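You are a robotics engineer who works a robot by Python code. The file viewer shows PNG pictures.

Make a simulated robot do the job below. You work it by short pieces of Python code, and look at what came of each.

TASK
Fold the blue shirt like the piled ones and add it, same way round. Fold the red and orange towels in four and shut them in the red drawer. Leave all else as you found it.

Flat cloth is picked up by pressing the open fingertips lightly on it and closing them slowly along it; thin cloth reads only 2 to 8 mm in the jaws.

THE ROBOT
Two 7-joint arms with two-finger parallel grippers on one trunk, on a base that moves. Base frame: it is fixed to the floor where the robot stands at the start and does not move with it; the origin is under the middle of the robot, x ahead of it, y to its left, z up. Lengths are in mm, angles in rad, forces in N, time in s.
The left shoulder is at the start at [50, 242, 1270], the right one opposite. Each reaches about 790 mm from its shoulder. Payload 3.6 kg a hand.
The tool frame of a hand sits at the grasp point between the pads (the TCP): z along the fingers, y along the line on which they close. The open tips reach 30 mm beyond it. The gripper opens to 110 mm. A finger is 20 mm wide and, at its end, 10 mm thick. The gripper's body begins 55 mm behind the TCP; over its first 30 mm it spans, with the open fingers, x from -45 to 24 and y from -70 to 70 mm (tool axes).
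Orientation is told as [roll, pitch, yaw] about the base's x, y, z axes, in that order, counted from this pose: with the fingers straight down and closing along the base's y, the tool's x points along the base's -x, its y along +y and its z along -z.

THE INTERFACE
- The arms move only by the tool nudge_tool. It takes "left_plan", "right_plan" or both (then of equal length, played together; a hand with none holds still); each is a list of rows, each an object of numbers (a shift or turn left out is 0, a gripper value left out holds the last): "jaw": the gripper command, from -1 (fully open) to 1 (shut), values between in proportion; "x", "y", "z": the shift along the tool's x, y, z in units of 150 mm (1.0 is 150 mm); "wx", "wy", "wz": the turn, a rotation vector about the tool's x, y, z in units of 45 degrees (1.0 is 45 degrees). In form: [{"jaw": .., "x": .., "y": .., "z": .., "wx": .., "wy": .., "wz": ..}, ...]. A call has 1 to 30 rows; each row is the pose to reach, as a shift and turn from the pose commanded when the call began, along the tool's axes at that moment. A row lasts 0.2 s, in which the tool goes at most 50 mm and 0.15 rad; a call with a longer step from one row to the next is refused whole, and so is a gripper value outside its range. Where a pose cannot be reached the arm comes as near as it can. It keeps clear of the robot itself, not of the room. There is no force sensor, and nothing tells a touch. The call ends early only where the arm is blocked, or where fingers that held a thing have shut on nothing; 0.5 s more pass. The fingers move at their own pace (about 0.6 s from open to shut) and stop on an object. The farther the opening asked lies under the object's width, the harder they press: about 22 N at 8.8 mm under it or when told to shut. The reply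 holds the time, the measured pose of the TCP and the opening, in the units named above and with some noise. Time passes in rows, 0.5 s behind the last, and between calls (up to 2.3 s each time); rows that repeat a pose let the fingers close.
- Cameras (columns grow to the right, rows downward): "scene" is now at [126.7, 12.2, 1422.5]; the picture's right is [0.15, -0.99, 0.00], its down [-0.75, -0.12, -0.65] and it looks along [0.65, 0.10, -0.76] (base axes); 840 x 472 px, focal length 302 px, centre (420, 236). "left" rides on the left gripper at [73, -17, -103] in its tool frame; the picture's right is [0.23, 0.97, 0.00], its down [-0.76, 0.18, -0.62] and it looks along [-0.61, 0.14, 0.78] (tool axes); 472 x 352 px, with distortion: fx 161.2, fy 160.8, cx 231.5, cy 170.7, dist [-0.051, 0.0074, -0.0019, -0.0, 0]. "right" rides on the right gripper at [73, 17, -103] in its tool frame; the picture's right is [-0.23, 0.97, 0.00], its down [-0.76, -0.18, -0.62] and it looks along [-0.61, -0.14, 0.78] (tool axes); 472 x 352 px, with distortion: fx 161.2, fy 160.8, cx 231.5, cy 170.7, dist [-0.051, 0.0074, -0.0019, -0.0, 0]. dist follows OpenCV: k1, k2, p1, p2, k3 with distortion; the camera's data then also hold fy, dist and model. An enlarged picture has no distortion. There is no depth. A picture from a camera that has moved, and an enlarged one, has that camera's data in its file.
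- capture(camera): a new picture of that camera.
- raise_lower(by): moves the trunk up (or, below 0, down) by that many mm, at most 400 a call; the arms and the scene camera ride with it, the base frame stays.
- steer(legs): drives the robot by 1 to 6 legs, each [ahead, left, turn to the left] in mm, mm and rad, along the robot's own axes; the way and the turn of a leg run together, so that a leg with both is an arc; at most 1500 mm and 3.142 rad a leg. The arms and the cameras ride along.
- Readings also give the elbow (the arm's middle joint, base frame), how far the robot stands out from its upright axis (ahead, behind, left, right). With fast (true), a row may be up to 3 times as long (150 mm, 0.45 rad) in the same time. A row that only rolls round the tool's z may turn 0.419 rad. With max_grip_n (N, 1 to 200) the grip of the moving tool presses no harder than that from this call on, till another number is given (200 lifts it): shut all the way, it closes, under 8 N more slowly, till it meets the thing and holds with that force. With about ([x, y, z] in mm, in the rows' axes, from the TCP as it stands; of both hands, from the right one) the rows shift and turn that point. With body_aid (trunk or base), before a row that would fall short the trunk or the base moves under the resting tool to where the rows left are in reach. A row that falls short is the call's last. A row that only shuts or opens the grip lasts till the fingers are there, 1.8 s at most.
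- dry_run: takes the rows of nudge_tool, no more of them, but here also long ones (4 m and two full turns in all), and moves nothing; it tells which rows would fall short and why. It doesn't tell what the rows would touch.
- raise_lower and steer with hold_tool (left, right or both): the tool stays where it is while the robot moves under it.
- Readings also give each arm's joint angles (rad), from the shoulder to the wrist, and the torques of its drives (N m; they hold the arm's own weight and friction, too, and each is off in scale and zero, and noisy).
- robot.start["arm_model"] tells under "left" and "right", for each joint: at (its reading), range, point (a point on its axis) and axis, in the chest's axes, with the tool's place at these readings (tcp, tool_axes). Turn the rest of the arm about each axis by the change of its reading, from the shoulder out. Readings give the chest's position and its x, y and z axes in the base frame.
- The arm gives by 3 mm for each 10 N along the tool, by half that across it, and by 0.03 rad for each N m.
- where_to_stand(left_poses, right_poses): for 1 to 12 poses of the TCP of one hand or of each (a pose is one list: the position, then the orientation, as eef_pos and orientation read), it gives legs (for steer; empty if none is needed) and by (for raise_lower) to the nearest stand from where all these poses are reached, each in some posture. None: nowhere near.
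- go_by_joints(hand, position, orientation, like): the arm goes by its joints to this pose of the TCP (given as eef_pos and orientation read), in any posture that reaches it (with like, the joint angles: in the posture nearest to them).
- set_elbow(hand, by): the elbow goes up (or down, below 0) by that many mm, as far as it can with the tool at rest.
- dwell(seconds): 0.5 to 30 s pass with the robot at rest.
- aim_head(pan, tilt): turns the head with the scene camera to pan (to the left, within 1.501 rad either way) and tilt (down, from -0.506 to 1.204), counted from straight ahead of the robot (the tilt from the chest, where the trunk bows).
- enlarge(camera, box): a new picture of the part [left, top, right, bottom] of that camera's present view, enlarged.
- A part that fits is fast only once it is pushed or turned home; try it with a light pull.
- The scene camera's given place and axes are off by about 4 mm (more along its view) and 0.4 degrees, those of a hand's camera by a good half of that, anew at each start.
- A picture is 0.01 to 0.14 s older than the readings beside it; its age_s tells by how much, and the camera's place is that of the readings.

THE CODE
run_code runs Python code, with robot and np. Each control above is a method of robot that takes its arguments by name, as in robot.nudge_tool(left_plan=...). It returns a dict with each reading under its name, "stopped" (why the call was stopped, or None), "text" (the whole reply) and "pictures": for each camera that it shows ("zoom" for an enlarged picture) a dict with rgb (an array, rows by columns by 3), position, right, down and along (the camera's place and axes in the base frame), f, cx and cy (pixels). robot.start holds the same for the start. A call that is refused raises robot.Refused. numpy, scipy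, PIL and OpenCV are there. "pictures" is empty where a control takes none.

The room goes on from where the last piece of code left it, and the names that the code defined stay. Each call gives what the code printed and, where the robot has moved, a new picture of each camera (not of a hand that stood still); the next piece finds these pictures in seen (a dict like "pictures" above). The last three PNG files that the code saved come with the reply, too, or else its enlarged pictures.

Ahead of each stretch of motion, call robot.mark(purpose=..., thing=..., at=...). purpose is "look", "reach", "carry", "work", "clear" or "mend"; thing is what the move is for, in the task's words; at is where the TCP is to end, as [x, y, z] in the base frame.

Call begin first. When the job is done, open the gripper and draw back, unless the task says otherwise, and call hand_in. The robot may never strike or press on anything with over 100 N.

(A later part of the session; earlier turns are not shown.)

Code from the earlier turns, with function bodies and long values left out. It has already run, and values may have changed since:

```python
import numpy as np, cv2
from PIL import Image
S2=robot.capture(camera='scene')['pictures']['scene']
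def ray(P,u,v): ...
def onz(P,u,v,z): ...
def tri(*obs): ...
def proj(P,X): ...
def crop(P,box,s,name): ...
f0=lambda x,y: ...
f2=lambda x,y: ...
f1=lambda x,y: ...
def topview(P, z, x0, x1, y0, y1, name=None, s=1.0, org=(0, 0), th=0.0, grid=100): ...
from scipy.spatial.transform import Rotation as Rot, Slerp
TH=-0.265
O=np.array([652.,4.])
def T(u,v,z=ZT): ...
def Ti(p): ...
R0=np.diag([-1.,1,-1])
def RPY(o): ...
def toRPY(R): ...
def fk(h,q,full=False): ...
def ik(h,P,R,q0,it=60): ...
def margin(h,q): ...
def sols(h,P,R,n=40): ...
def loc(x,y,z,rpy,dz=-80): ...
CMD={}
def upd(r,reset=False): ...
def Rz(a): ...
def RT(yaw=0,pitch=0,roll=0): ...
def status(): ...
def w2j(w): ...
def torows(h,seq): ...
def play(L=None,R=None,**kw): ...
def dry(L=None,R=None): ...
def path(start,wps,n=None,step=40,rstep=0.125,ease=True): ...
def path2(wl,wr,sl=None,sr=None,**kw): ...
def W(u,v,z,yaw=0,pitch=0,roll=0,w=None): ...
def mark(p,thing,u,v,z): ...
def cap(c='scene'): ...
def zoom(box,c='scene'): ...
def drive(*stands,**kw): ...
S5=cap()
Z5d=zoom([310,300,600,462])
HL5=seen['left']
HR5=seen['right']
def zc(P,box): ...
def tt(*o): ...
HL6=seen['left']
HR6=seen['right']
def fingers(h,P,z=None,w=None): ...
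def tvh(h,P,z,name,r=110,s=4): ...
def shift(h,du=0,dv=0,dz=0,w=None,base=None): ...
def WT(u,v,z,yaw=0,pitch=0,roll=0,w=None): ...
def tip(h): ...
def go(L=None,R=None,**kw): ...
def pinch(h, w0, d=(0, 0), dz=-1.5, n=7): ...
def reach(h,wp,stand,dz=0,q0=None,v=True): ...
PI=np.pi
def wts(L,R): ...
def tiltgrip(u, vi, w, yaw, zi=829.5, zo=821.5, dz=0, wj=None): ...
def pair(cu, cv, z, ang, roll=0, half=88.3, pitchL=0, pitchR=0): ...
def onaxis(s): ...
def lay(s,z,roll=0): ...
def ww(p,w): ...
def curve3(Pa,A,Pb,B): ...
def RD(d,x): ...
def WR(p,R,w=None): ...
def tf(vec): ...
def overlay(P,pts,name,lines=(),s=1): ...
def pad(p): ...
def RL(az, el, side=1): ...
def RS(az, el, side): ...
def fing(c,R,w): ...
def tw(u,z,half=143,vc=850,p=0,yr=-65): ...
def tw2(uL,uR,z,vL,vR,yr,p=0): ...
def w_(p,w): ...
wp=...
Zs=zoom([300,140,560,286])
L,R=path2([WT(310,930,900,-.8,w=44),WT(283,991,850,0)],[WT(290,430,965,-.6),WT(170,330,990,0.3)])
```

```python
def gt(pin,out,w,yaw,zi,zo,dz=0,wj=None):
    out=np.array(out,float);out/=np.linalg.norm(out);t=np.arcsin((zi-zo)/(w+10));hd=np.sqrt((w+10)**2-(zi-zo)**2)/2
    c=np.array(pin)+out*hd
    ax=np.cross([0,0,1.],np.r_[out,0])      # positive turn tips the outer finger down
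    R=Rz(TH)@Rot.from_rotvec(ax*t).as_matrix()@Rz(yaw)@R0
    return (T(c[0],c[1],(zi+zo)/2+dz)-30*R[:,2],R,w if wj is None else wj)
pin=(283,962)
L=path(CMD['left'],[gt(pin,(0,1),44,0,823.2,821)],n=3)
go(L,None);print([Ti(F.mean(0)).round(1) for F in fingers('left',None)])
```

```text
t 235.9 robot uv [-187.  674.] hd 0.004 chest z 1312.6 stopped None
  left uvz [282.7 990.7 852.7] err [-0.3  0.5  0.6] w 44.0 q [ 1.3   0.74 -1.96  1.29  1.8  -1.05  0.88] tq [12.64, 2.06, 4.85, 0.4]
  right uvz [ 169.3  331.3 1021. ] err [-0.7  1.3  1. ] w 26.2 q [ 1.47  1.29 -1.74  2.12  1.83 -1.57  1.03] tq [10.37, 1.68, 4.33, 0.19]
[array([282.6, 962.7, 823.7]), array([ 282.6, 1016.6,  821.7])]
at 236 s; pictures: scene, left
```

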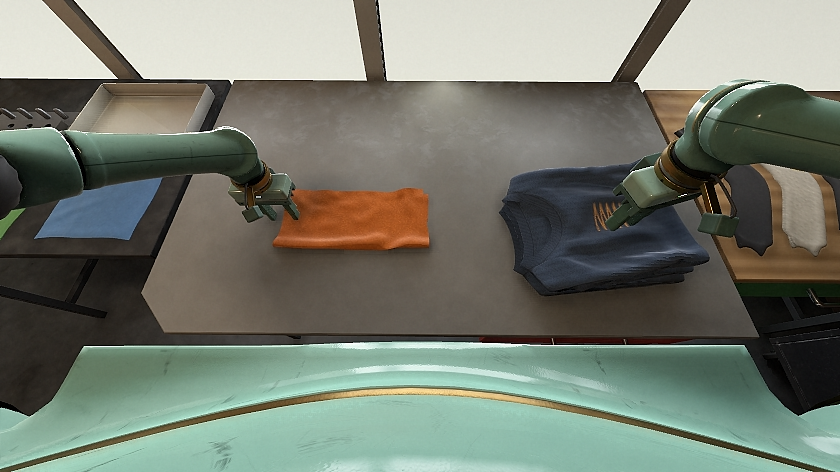

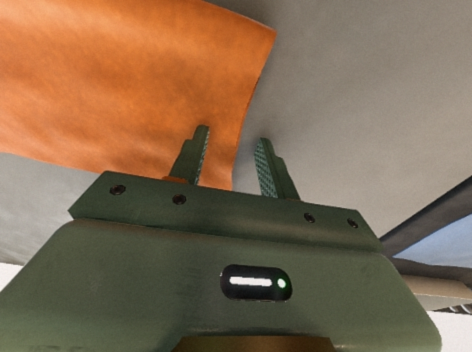

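```python
mark('work','orange towel',283,970,852)
L=[gt(pin,(0,1),w,0,823.2,821,dz=-1.5) for w in(44,38,32,26,20,14)]+[gt(pin,(0,1),w,0,823.2,821,dz=-1.5,wj=0) for w in(7,5)]
go(L,None)
a=zoom([150,60,330,194],'left')
```

```text
t 237.8 robot uv [-187.  674.] hd 0.004 chest z 1312.6 stopped None
  left uvz [282.7 976.4 853.1] err [-0.3  2.6  2.8] w 4.8 q [ 1.26  0.76 -1.9   1.28  1.87 -1.    0.77] tq [9.91, 1.49, 3.73, 1.69]
  right uvz [ 169.2  331.4 1020.9] err [-0.8  1.4  0.9] w 26.2 q [ 1.47  1.29 -1.74  2.12  1.83 -1.57  1.03] tq [11.03, 2.18, 4.55, 0.6]
at 238 s; pictures: scene, left, 342_zoom.png
```

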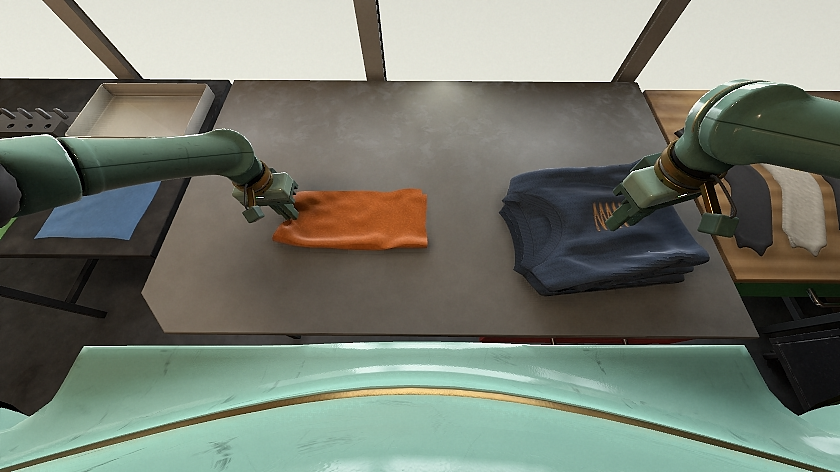

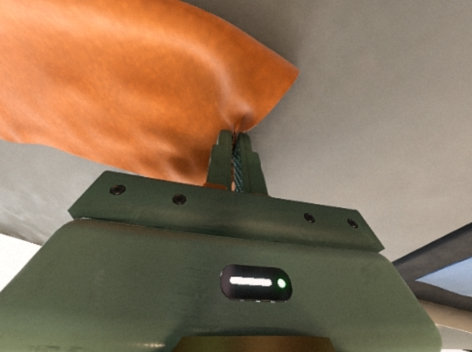

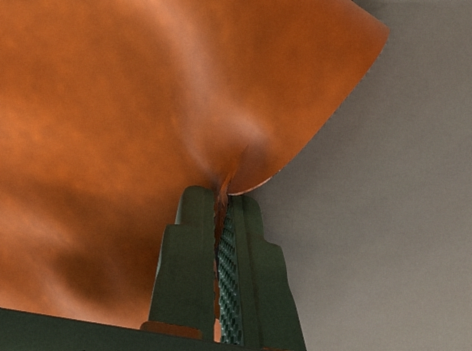

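```python
mark('work','orange towel',281,690,868)
L=path(CMD['left'],[WT(283,958,860,0,0,-.08),WT(283,905,920,0,0,0),WT(282,835,948,0,0,.1)],step=28)
go(L,None)
Zs=zoom([260,130,460,270])
```

```text
t 240.2 robot uv [-187.  674.] hd 0.004 chest z 1311.9 stopped None
  left uvz [281.6 832.9 978.3] err [-0.4  0.9  0.4] w 2.6 q [ 1.63  0.47 -2.04  1.58  1.92 -1.41  1.54] tq [14.35, 0.6, 6.11, -0.64]
  right uvz [ 169.6  331.3 1020.8] err [-0.4  1.3  0.8] w 26.2 q [ 1.47  1.29 -1.74  2.12  1.83 -1.58  1.03] tq [10.92, 2.39, 4.05, 0.33]
at 241 s; pictures: scene, left, 346_zoom.png
```

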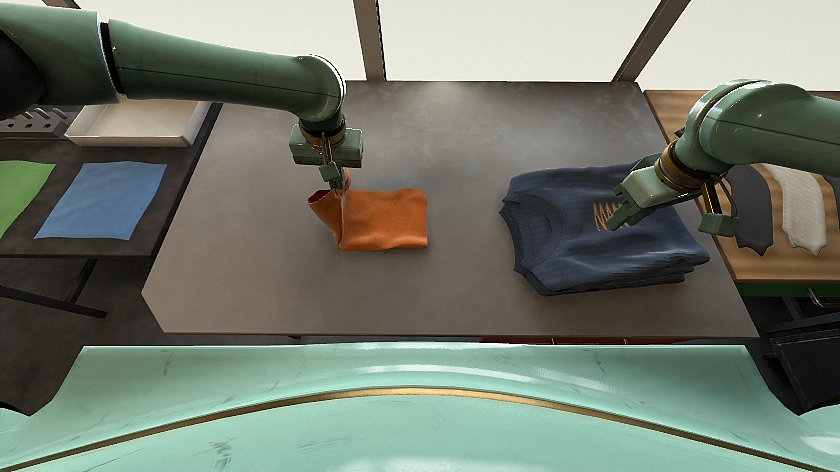

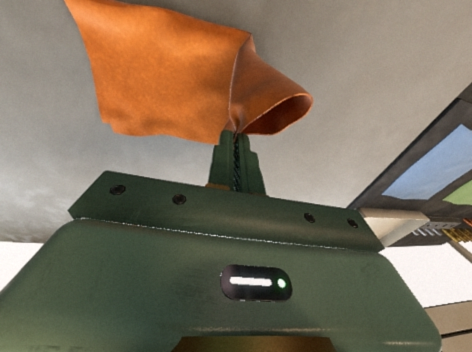

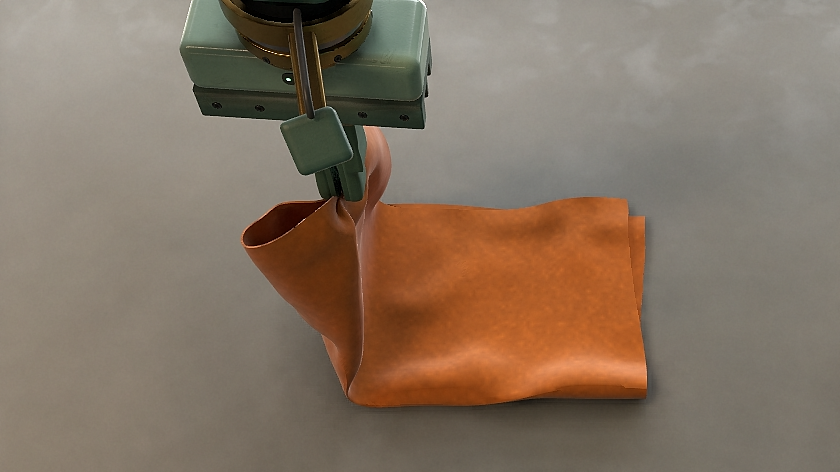

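```python
for ro in (.45,.35,.25):
    L=path(CMD['left'],[WT(281,765,922,0,0,.2),WT(280,712,875,0,0,(ro+.25)/2),WT(279,686,842,0,0,ro)],step=28)
    r=dry(L,None)
    if 'every row' in r['text']: break
print(ro);go(L,None)
Zs=zoom([300,140,480,270])
```

```text
dry: every row is in reach
0.45
t 242.9 robot uv [-187.  674.] hd 0.004 chest z 1313.0 stopped None
  left uvz [278.2 673.4 869.4] err [-0.8  0.4  0.4] w 2.6 q [ 1.17 -0.39 -2.06  0.43  1.91 -1.72  1.51] tq [14.19, -3.55, 1.48, -0.61]
  right uvz [ 169.5  331.1 1020.8] err [-0.5  1.1  0.8] w 26.2 q [ 1.47  1.29 -1.74  2.12  1.82 -1.57  1.03] tq [10.88, 2.29, 4.49, 0.14]
at 243 s; pictures: scene, left, 351_zoom.png
```

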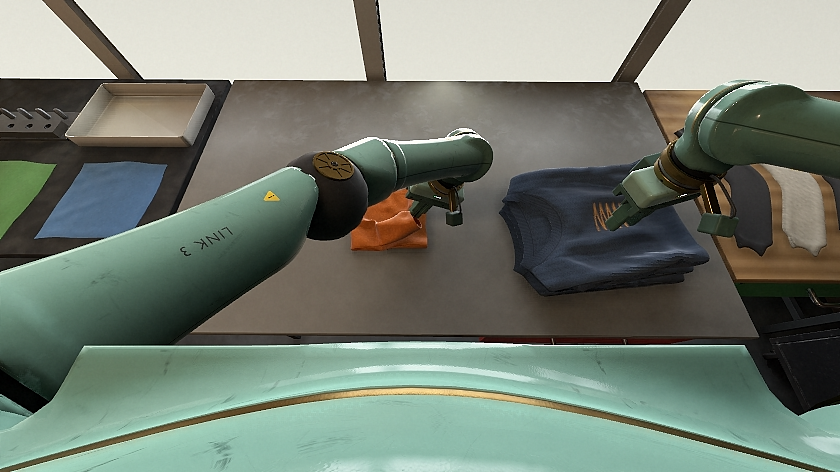

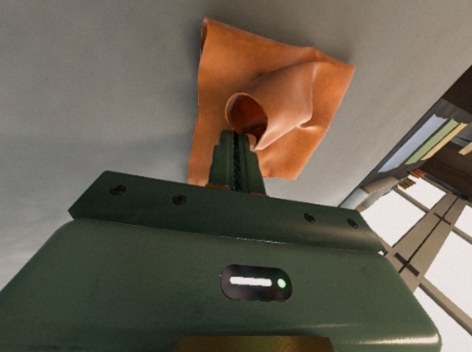

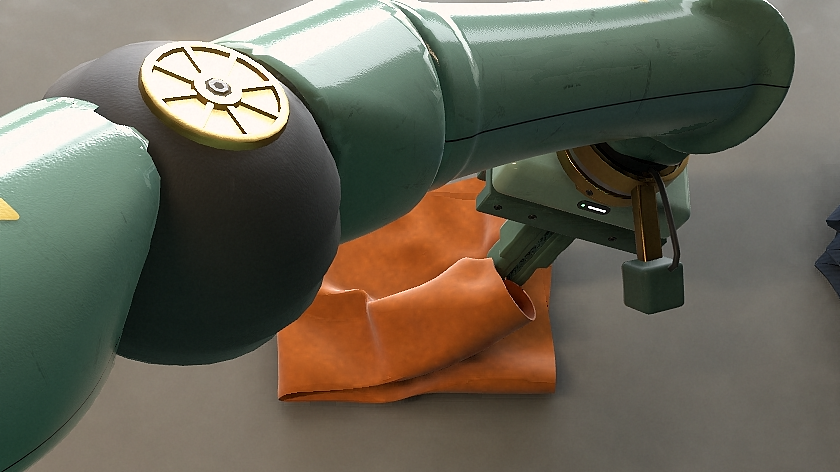

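```python
mark('clear','orange towel',280,770,940)
L=[WT(279,684,842,0,0,.4,w=20),WT(279,676,843,0,0,.28,w=34),WT(279,662,845,0,0,.15,w=40),WT(279,652,856,0,0,.03),WT(279,660,885,0,0,0),WT(275,695,912,0,0,0),WT(268,738,925,0,0,0),WT(262,775,928,0,0,0)]
go(L,None)
Zs=zoom([320,150,470,270]);a=zoom([60,20,300,199],'left')
```

```text
t 245.1 robot uv [-187.  674.] hd 0.004 chest z 1313.3 stopped None
  left uvz [261.  775.8 957.8] err [-1.   0.8 -0.2] w 39.6 q [ 1.5   0.42 -1.92  1.6   1.82 -1.38  1.61] tq [14.06, 0.35, 6.02, 0.49]
  right uvz [ 169.4  331.4 1020.9] err [-0.6  1.4  0.9] w 26.2 q [ 1.47  1.29 -1.74  2.12  1.82 -1.57  1.03] tq [11.55, 1.14, 4.51, 0.61]
at 245 s; pictures: scene, left, 355_zoom.png, 356_zoom.png
```

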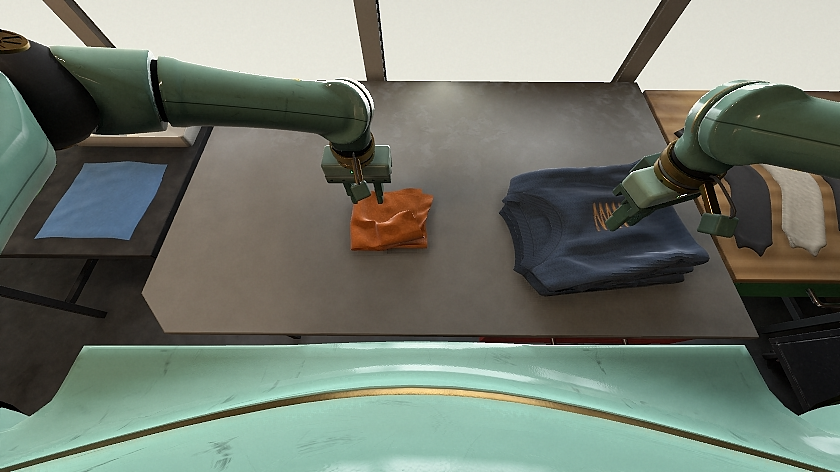

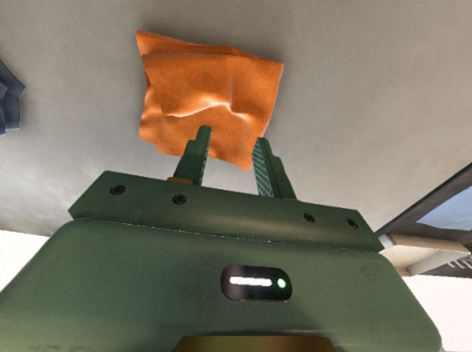

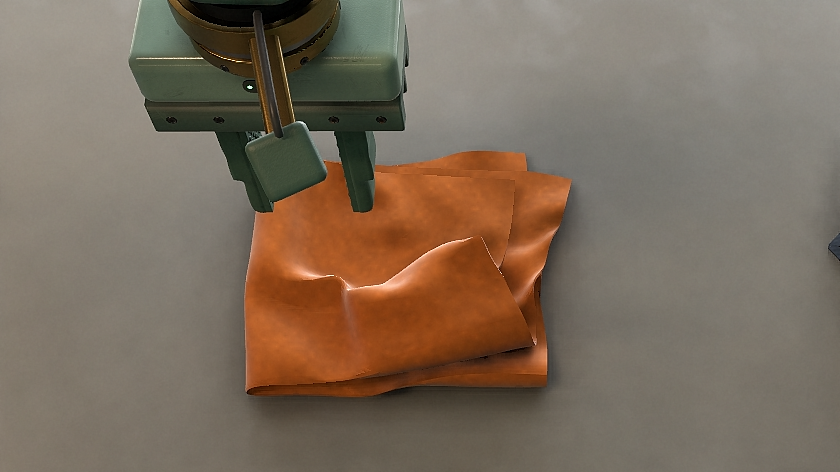

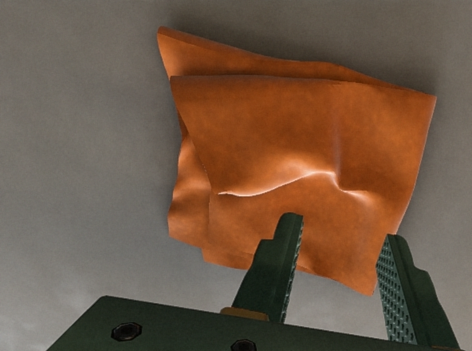

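```python
A=a
print('top near-right',tt((Zs,534,347),(A,171,77)))
print('bottom near-right',tt((Zs,547,387),(A,158,30)))
print('ridge',tt((Zs,481,237),(A,218,194)),tt((Zs,345,287),(A,335,178)))
print('top far-right',tt((Zs,515,180),(A,203,260)),'2nd',tt((Zs,572,179),(A,168,236)))
print('near-left',tt((Zs,247,390),(A,435,97)))
topview(Zs,832,150,400,610,870,'t0.png',s=3,org=O,th=TH,grid=25)
```

```text
top near-right (array([216.1, 664. , 846.3]), [1.4, 1.4])
bottom near-right (array([195.9, 656. , 837.3]), [2.1, 2.1])
ridge (array([272.9, 695.4, 869.1]), [0.6, 0.6]) (array([247.1, 770.7, 858.7]), [1.7, 1.7])
top far-right (array([333.5, 676.7, 850. ]), [6.2, 6.2]) 2nd (array([336.2, 641. , 834.1]), [1.3, 1.3])
near-left (array([191.3, 823.9, 836.8]), [2.6, 2.6])
at 245 s; pictures: t0.png
```

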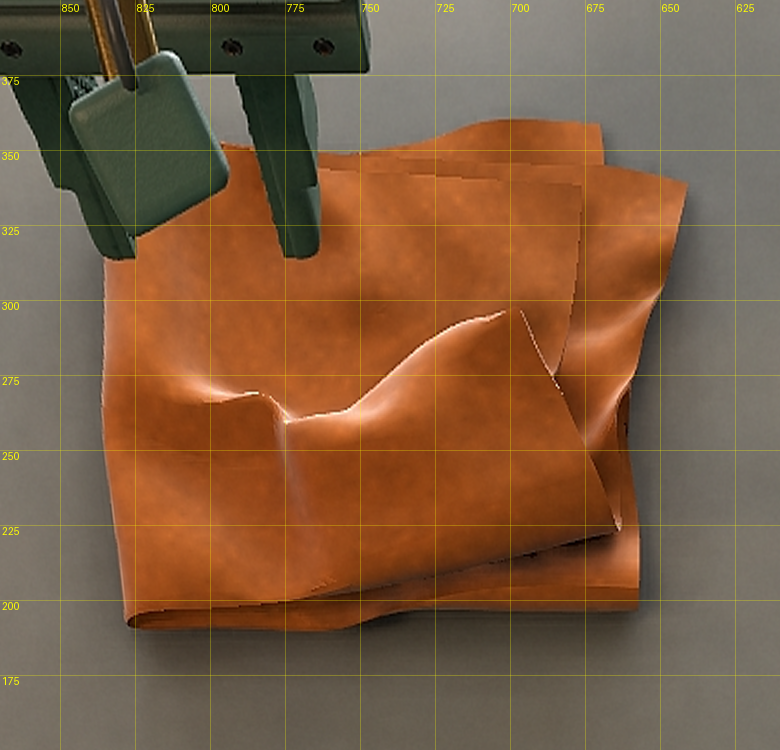

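```python
mark('mend','orange towel',268,703,858)
L=path(CMD['left'],[WT(268,712,895,-1.2,w=58),WT(269,703,862,-PI/2),WT(269,703,827,-PI/2)],step=30)
go(L,None)
a=zoom([110,30,350,209],'left')
```

```text
t 248.8 robot uv [-187.  674.] hd 0.004 chest z 1313.3 stopped None
  left uvz [268.6 704.4 857. ] err [-0.4  1.4  0. ] w 57.6 q [ 1.18  0.13 -1.79  1.15  1.64 -1.36 -0.06] tq [14.2, -1.44, 5.21, 1.2]
  right uvz [ 169.5  331.1 1020.8] err [-0.5  1.1  0.8] w 26.2 q [ 1.47  1.29 -1.74  2.12  1.82 -1.57  1.03] tq [10.51, 1.8, 4.34, 0.56]
at 249 s; pictures: scene, left, 360_zoom.png
```

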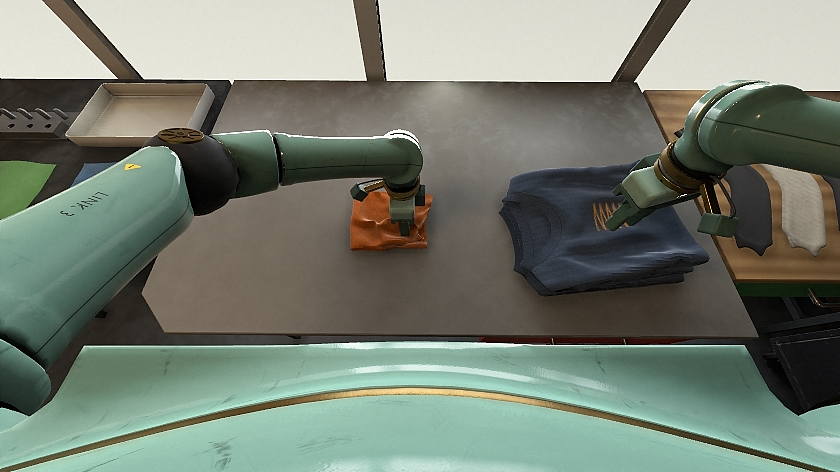

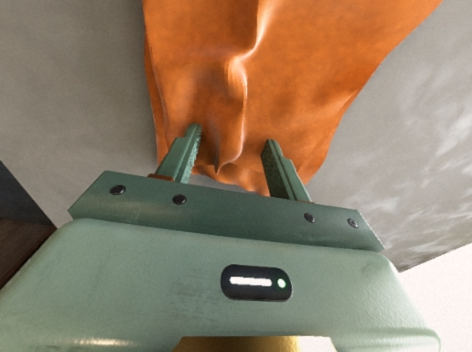

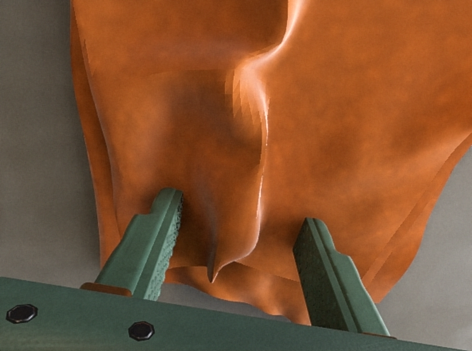

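```python
L=[WT(269,703,825,-PI/2,w=58)]+[WT(269-.08*(w-58),703,825,-PI/2,w=w) for w in(65,72,79,86,93,99)]
go(L,None)
a=zoom([60,20,400,274],'left')
```

```text
t 250.4 robot uv [-187.  674.] hd 0.004 chest z 1312.9 stopped None
  left uvz [264.9 703.8 856. ] err [-0.8  0.8  1. ] w 98.8 q [ 1.2   0.13 -1.82  1.17  1.64 -1.34 -0.05] tq [13.02, -0.22, 4.05, 1.91]
  right uvz [ 169.4  331.1 1020.9] err [-0.6  1.1  0.9] w 26.2 q [ 1.47  1.29 -1.74  2.12  1.83 -1.57  1.03] tq [10.82, 2.49, 4.58, 0.26]
at 250 s; pictures: scene, left, 364_zoom.png
```

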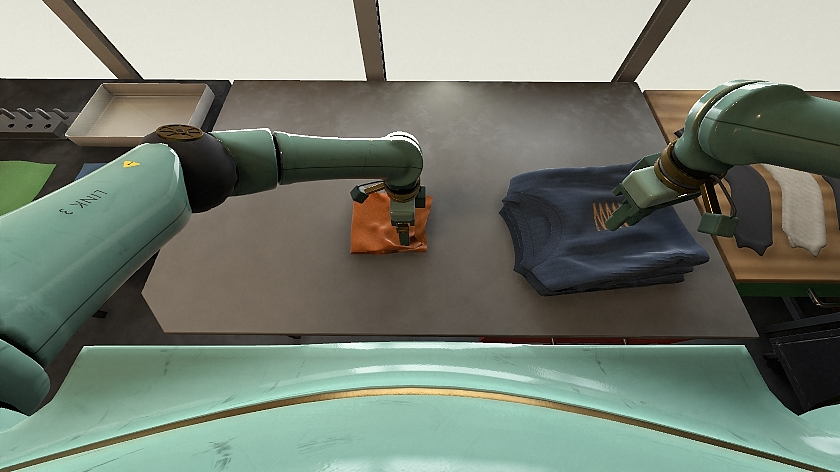

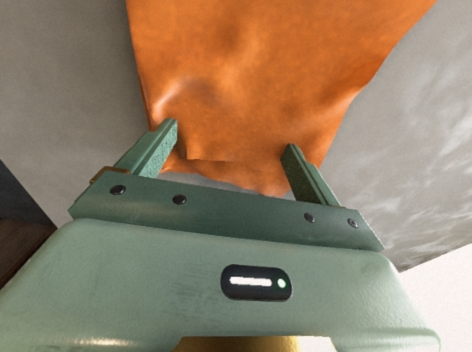

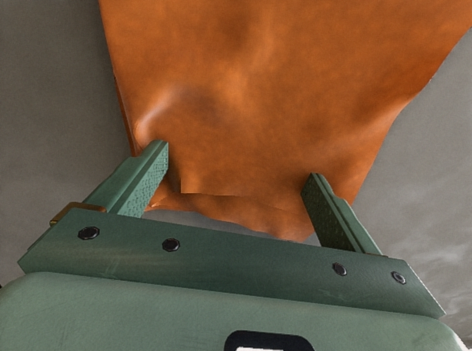

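```python
mark('reach','orange towel',266,820,858)
L=path(CMD['left'],[WT(266,705,865,-PI/2),WT(266,770,895,-.9,w=50),WT(266,828,868,0)],step=36)
go(L,None)
Zs=zoom([320,150,470,270]);tvh('left',cap('left'),835,'t0.png',r=140,s=3)
topview(Zs,832,150,400,610,870,'t1.png',s=3,org=O,th=TH,grid=25)
```

```text
t 254.0 robot uv [-187.  674.] hd 0.004 chest z 1313.5 stopped None
  left uvz [265.8 828.8 897.5] err [-0.2  0.8 -0.5] w 50.4 q [ 1.34  0.51 -1.89  1.51  1.69 -1.3   1.45] tq [14.24, 0.56, 5.75, 1.17]
  right uvz [ 169.6  331.3 1020.8] err [-0.4  1.3  0.8] w 26.2 q [ 1.47  1.29 -1.74  2.12  1.82 -1.57  1.03] tq [10.87, 1.49, 4.34, 0.59]
at 254 s; pictures: scene, left, t0.png, t1.png
```

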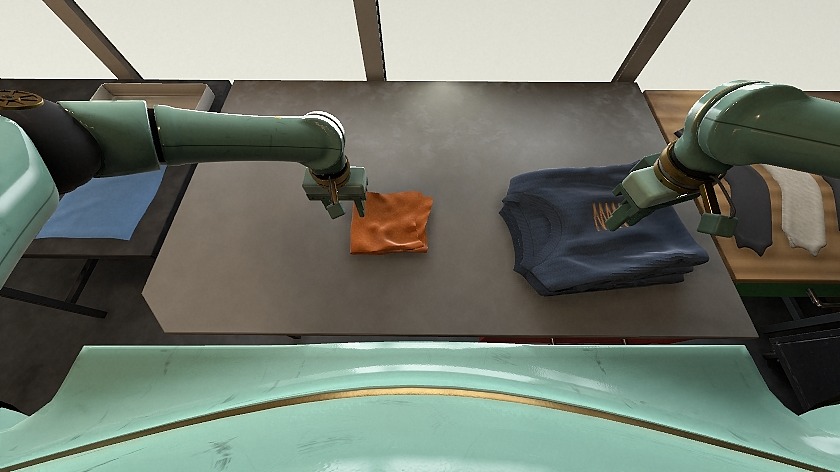

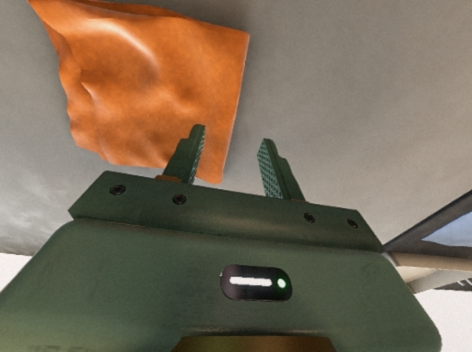

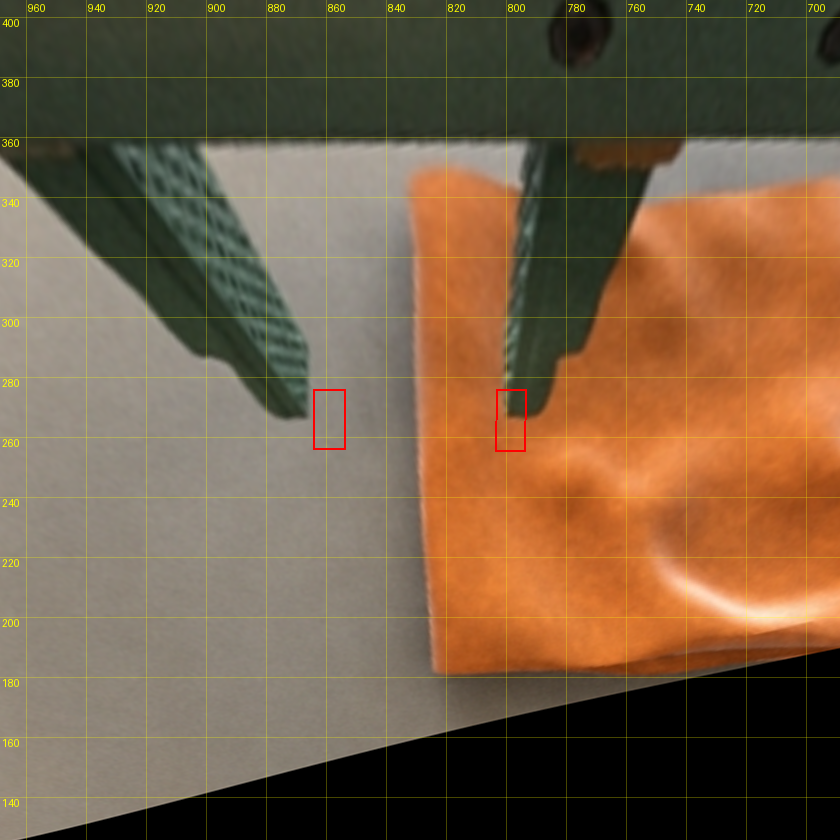

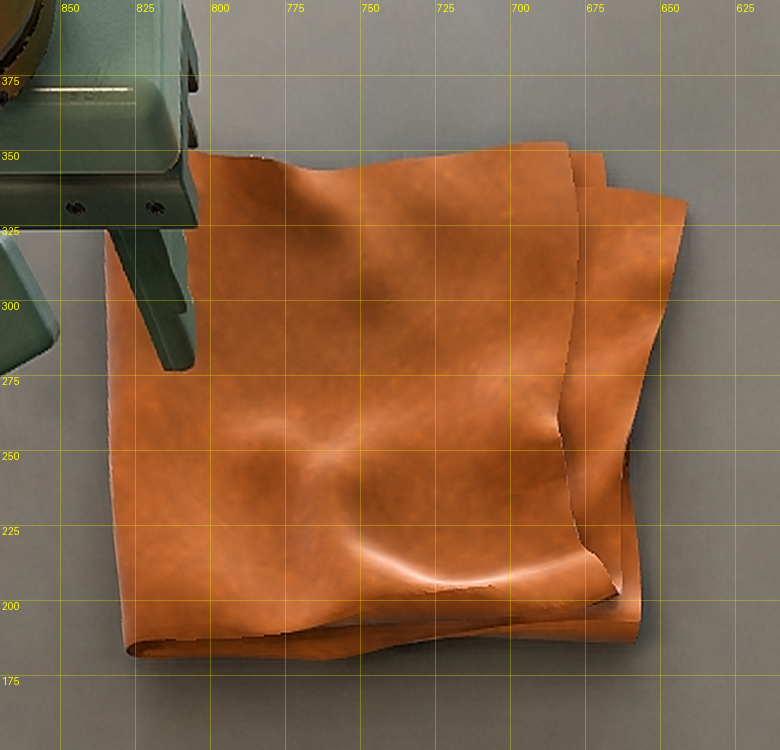

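```python
pin=(265,791)
L=path(CMD['left'],[gt(pin,(0,1),50,0,825,821,dz=15),gt(pin,(0,1),50,0,825,821,dz=-.5)],n=4)
go(L,None)
mark('work','orange towel',265,800,853)
L=[gt(pin,(0,1),w,0,825,821,dz=-1.3) for w in(44,38,32,26,20,14)]+[gt(pin,(0,1),w,0,825,821,dz=-1.3,wj=0) for w in(9,8)]
go(L,None)
a=zoom([100,20,340,199],'left')
```

```text
t 255.1 robot uv [-187.  674.] hd 0.004 chest z 1313.8 stopped None
  left uvz [265.2 824.2 853.8] err [0.2 1.3 1.4] w 50.4 q [ 1.23  0.48 -1.86  1.39  1.64 -1.18  1.33] tq [12.43, 0.94, 4.35, 1.57]
  right uvz [ 169.4  331.2 1021. ] err [-0.6  1.2  1. ] w 26.2 q [ 1.47  1.29 -1.74  2.12  1.82 -1.57  1.03] tq [10.35, 2.02, 4.22, 0.13]
t 257.1 robot uv [-187.  674.] hd 0.004 chest z 1313.6 stopped None
  left uvz [265.1 810.3 853.8] err [0.1 3.9 2.9] w 9.0 q [ 1.18  0.52 -1.79  1.38  1.66 -1.06  1.2 ] tq [10.55, -2.89, 5.26, 3.28]
  right uvz [ 169.2  332.  1021.3] err [-0.8  2.   1.3] w 26.2 q [ 1.47  1.29 -1.74  2.12  1.82 -1.57  1.03] tq [10.75, 2.14, 4.23, 0.31]
at 257 s; pictures: scene, left, 375_zoom.png
```

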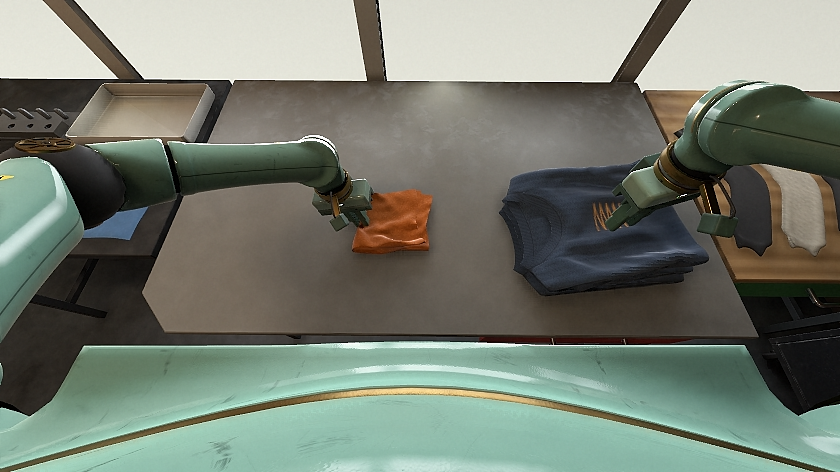

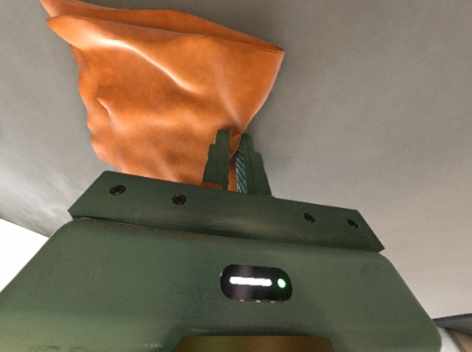

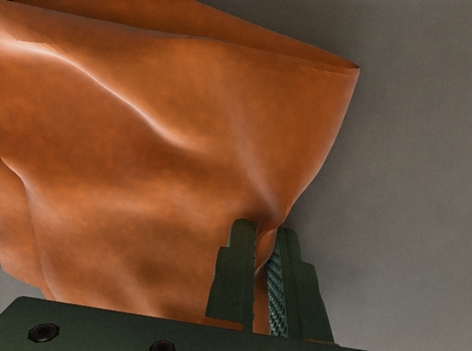

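```python
mark('carry','orange towel',250,770,1040)
L=path(CMD['left'],[WT(265,796,860,0,0,-.25),WT(260,775,940,0,0,-.25),WT(250,770,1010,0,0,-.25)],step=28)
go(L,None)
Zs=zoom([280,90,480,260])
```

```text
t 259.4 robot uv [-187.  674.] hd 0.004 chest z 1313.4 stopped None
  left uvz [ 249.2  778.4 1039.9] err [-0.8  1.   0.8] w 8.8 q [ 1.56  0.63 -1.76  1.81  1.93 -1.33  1.53] tq [13.88, 0.35, 6.69, 0.21]
  right uvz [ 169.7  331.2 1020.8] err [-0.3  1.2  0.8] w 26.2 q [ 1.47  1.29 -1.74  2.12  1.82 -1.57  1.03] tq [11.02, 2.14, 4.41, 0.57]
at 260 s; pictures: scene, left, 379_zoom.png
```

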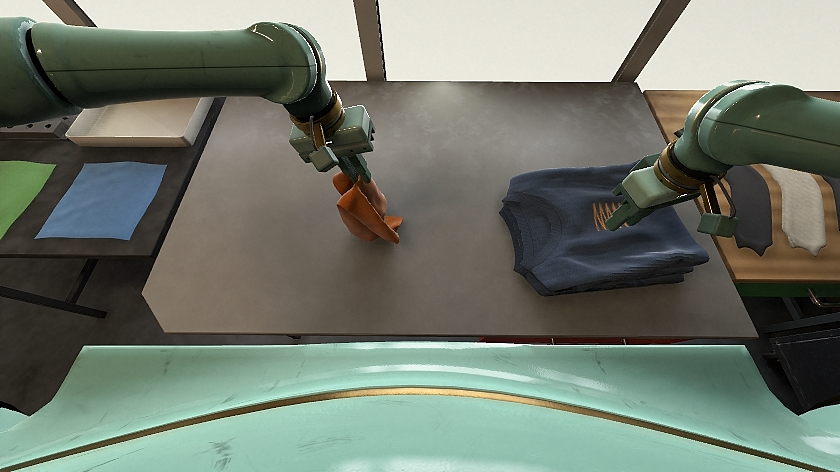

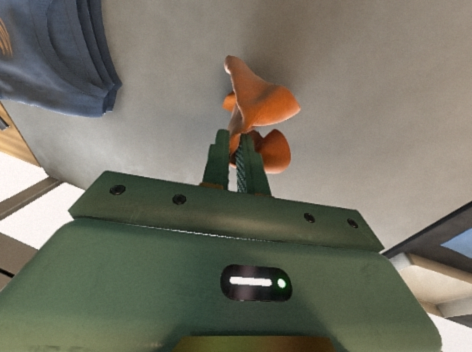

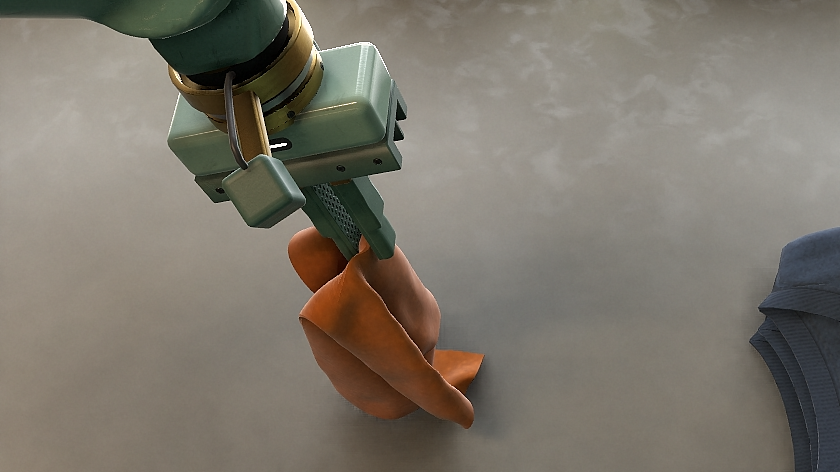

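```python
print([Ti(onz(HR6,*p,0)).round()[:2] for p in[(398,3),(388,40),(395,68),(430,88),(468,98),(410,45),(425,70)]])
print([Ti(onz(HR5,*p,0)).round()[:2] for p in[(388,100),(410,95),(440,75),(420,40)]])
print([Ti(onz(HL5,*p,0)).round()[:2] for p in[(85,70),(60,75),(30,100),(75,30)]])
print('cabinet corner',Ti(onz(S5,715,428,0)).round(), Ti(onz(S2,463,335,0)).round())
```

```text
[array([-822.,  329.]), array([-822.,  479.]), array([-911.,  634.]), array([-1189.,   805.]), array([-1491.,   934.]), array([-956.,  528.]), array([-1104.,   684.])]
[array([-926.,  431.]), array([-1066.,   426.]), array([-1207.,   335.]), array([-994.,  117.])]
[array([-808.,  422.]), array([-975.,  359.]), array([-1250.,   146.]), array([-808.,  615.])]
cabinet corner [  56. -873.    0.] [ 143. -854.    0.]
at 260 s; pictures: none, as the robot has not moved
```

```python
ims=[topview(P,0,-1500,100,-700,1100,None,s=0.4,org=O,th=TH,grid=200) for P in(HR6,HR5,HL5,HL6)]
W_,H_=ims[0].size;im=Image.new('RGB',(2*W_,2*H_))
for i,m in enumerate(ims): im.paste(m,((i%2)*W_,(i//2)*H_))
im=Image.fromarray(np.clip(np.array(im)*1.6,0,255).astype(np.uint8));im.save('t0.png')
```

```text
at 260 s; pictures: t0.png
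```

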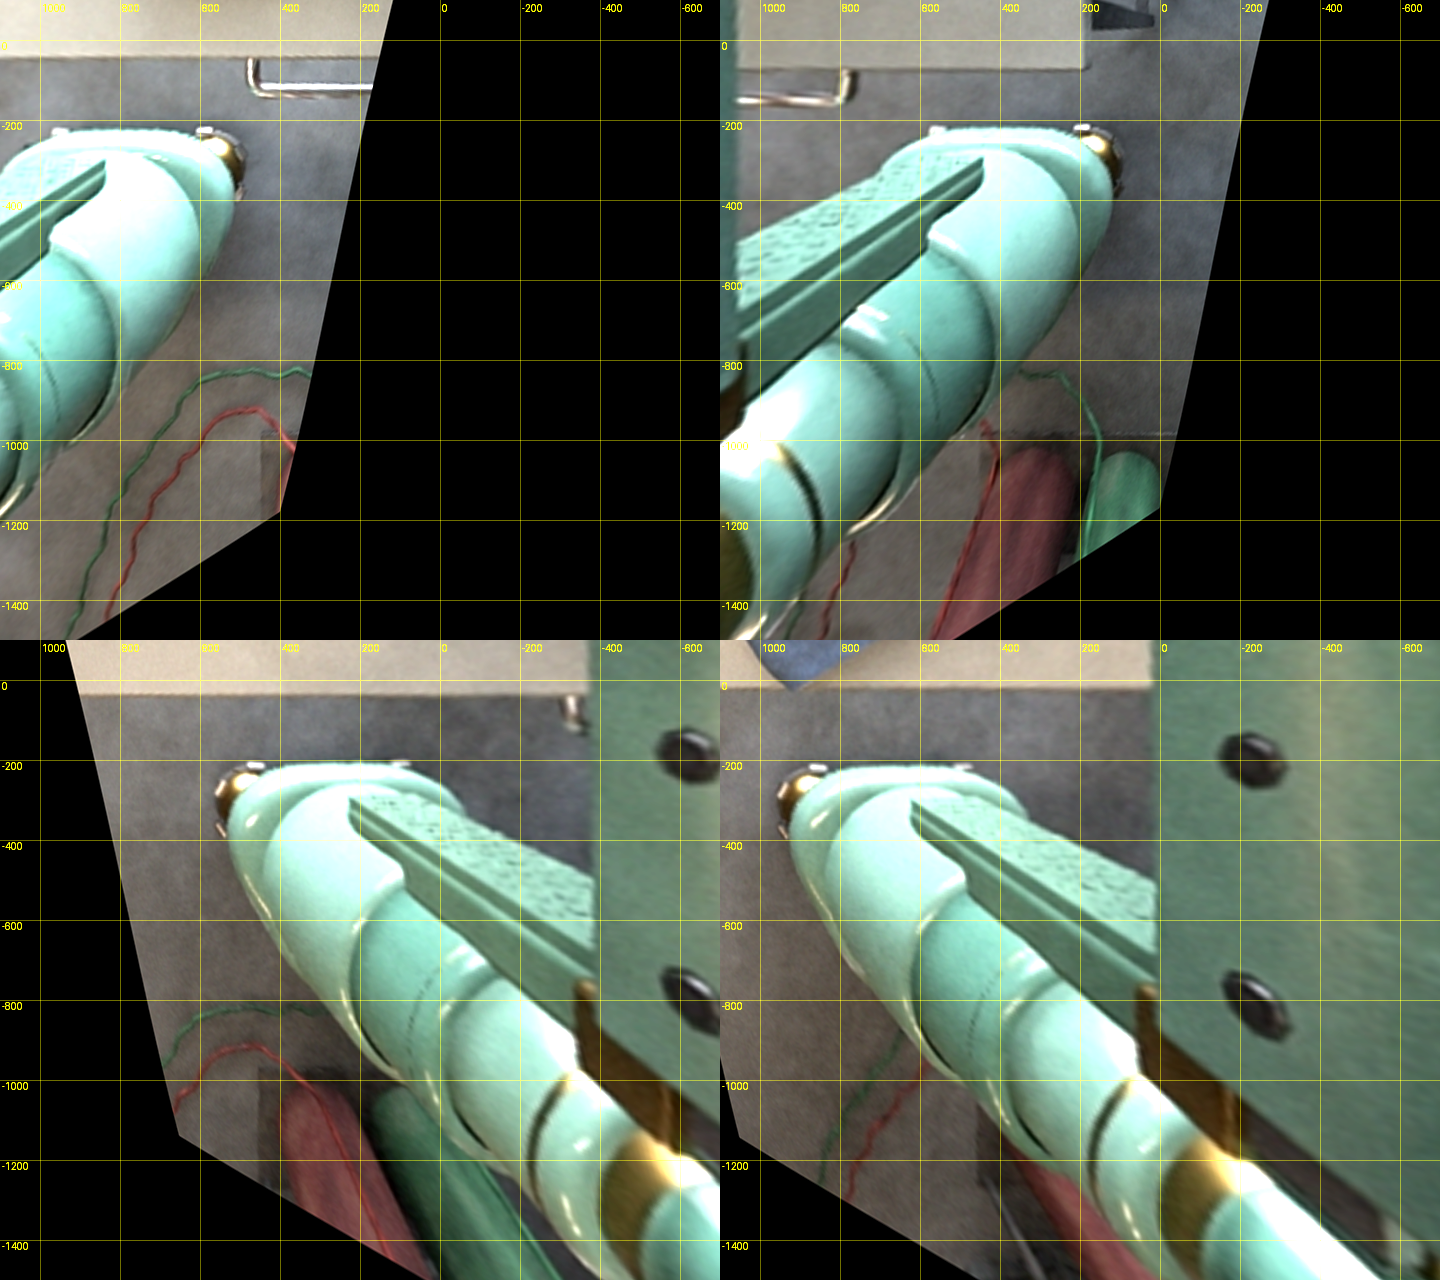

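```python
mark('reach','red drawer',-30,290,750)
r=drive((-400,660,-0.12),(-480,620,-0.7))
r=robot.raise_lower(by=-170,hold_tool='left');upd(r,True);status()
```

```text
legs [[-211.64, -26.81, -0.12], [-58.24, -69.54, -0.58]]
t 264.1 robot uv [-482.  618.] hd -0.706 chest z 1313.1 stopped None
  left uvz [ -81.9  411.1 1039.1] err [0. 0. 0.] w 8.8 q [ 1.56  0.63 -1.76  1.81  1.93 -1.33  1.53] tq [13.96, 0.4, 6.88, 0.48]
  right uvz [-435.4  125.5 1020.8] err [0. 0. 0.] w 26.2 q [ 1.47  1.29 -1.74  2.12  1.82 -1.57  1.03] tq [10.67, 2.19, 4.07, 0.52]
t 267.7 robot uv [-482.  618.] hd -0.704 chest z 1143.7 stopped None
  left uvz [ -82.1  411.5 1040.2] err [0. 0. 0.] w 8.8 q [ 2.05  0.7  -1.64  2.01  2.37 -1.61  1.77] tq [11.91, -0.54, 6.2, -1.52]
  right uvz [-435.2  125.7  851.5] err [0. 0. 0.] w 26.2 q [ 1.08  1.4  -1.22  2.29  1.79 -1.68  1.11] tq [7.87, 6.39, 3.79, 0.88]
at 268 s; pictures: scene, right, left
```

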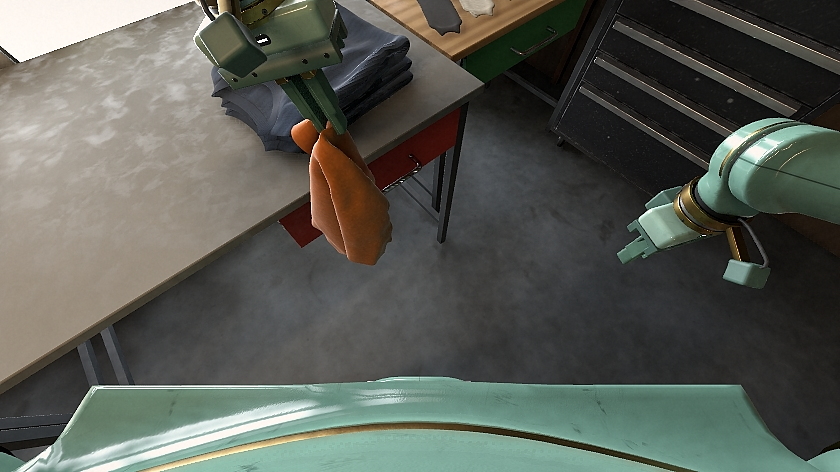

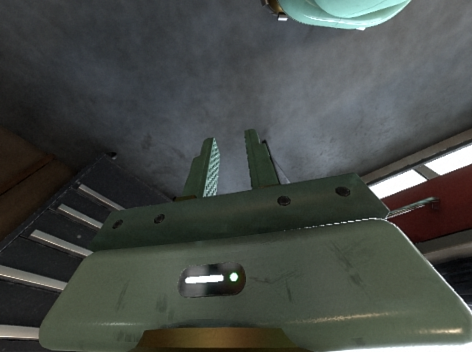

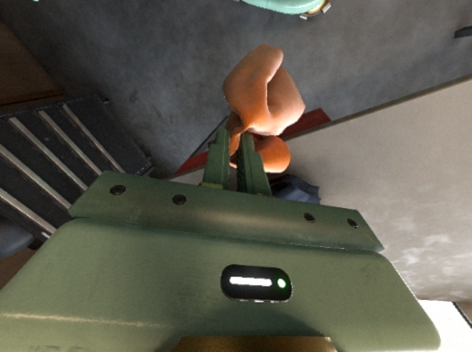

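```python
RH=RT(PI/2,-0.72);dH=tf(RH[:,2]);yH=tf(RH[:,1]);print(dH,yH)
bar=np.array([-22,285,741.])
def HP(p,w=None): return (T(*p),RH,w)
PL,RLc=CMD['left']
wl=[(T(-70,530,1050),Rz(.35)@RLc,None)]
wr=[(T(-250,210,835),RT(.75,-.45),40),HP(bar-dH*85)]
L,R=path2(wl,wr)
dry(L,R+[HP(bar-dH*12),HP(bar-dH*12-[140,0,0]),HP(bar-dH*12-[270,0,0])])
go(L,R)
a=zoom([60,0,400,254],'right');Zs=zoom([330,100,490,230])
```

```text
[ 6.59384672e-01 -1.70692039e-17 -7.51805729e-01] [-7.51805729e-01  2.33132565e-16 -6.59384672e-01]
dry: every row is in reach
t 272.9 robot uv [-482.  618.] hd -0.704 chest z 1143.6 stopped None
  left uvz [ -69.2  530.1 1049.2] err [ 0.8  0.1 -0.8] w 8.8 q [ 2.21  1.12 -1.7   2.36  2.4  -1.65  2.08] tq [8.7, -1.8, 5.6, -1.89]
  right uvz [-77.4 284.2 804. ] err [ 0.6 -0.8 -0.9] w 40.3 q [ 1.1   0.41 -1.39  1.76  0.83 -1.16 -0.54] tq [14.98, -1.01, 4.35, 3.7]
at 274 s; pictures: scene, right, left, 387_zoom.png, 388_zoom.png
```

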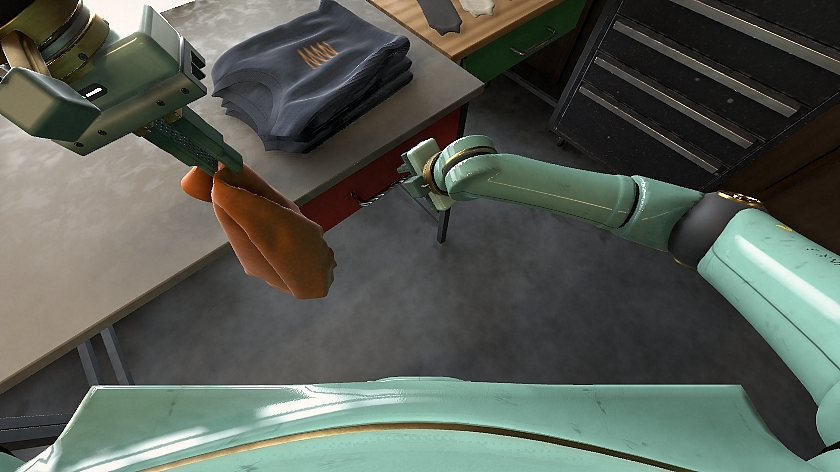

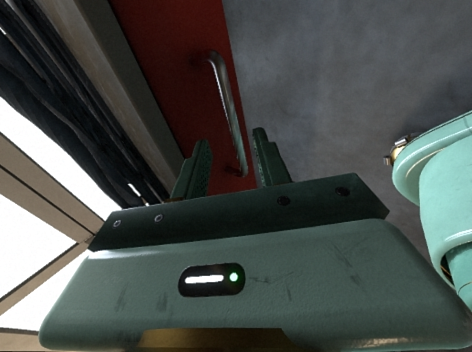

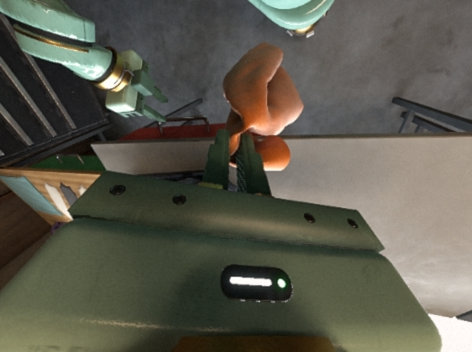

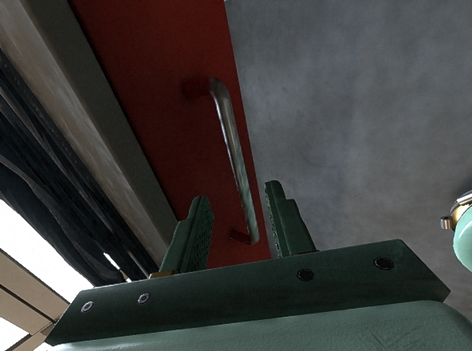

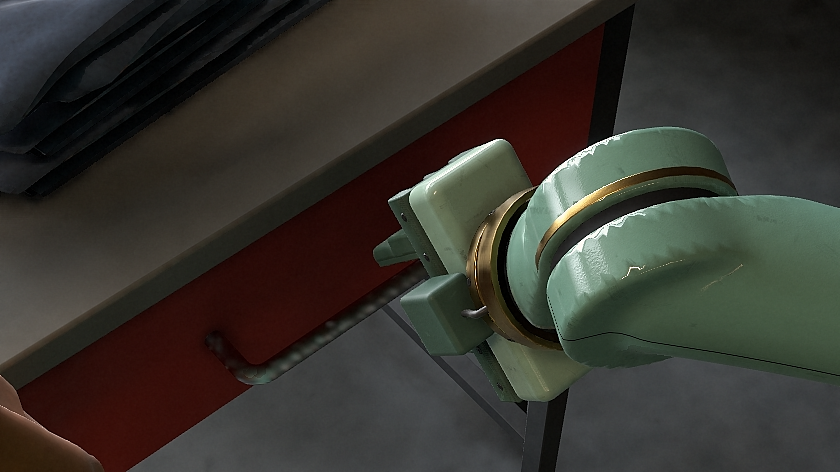

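```python
A=a
print('L bend',tt((A,252,240),(Zs,252,375),(Z5d,255,243)),'R bend',tt((A,219,88),(Z5d,463,245)))
print('roots',tt((A,233,234),(Zs,213,341)),tt((A,189,88),(Z5d,462,196)))
overlay(A,{'a':(-22,372,742),'b':(-22,218,741),'m':tuple(bar),'ra':(12,375,744),'rb':(12,217,744)},'t0.png',s=2)
```

```text
L bend (array([-18.3, 372.5, 738.9]), [1.9, 2.4, 3.6]) R bend (array([-22.5, 218.8, 739.2]), [0.2, 0.2])
roots (array([ 19.4, 376. , 736.9]), [0.8, 0.8]) (array([ 13.9, 214.6, 737.7]), [1.0, 1.0])
at 274 s; pictures: t0.png
```

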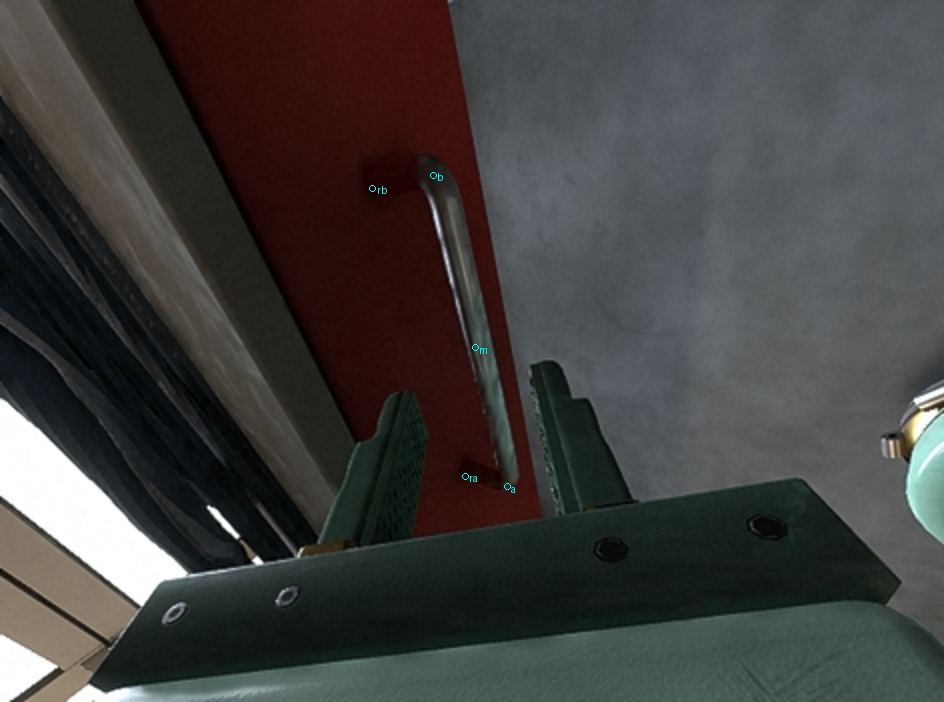

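```python
bar=np.array([-22,290,740.]);G=bar-dH*13
R=[HP(bar-dH*60,27),HP(bar-dH*36),HP(bar-dH*18),HP(G),HP(G,0)]
go(None,R)
```

```text
t 275.4 robot uv [-482.  618.] hd -0.704 chest z 1143.6 stopped None
  left uvz [ -68.9  529.7 1048.9] err [ 1.1 -0.3 -1.1] w 8.8 q [ 2.21  1.12 -1.7   2.36  2.4  -1.65  2.08] tq [7.88, -2.12, 5.28, -1.9]
  right uvz [-29.3 290.  748.2] err [ 1.3 -0.  -1.6] w 11.9 q [ 1.08  0.24 -1.43  1.42  0.76 -0.96 -0.67] tq [16.49, -1.72, 3.52, 3.51]
at 275 s; pictures: scene, right
```

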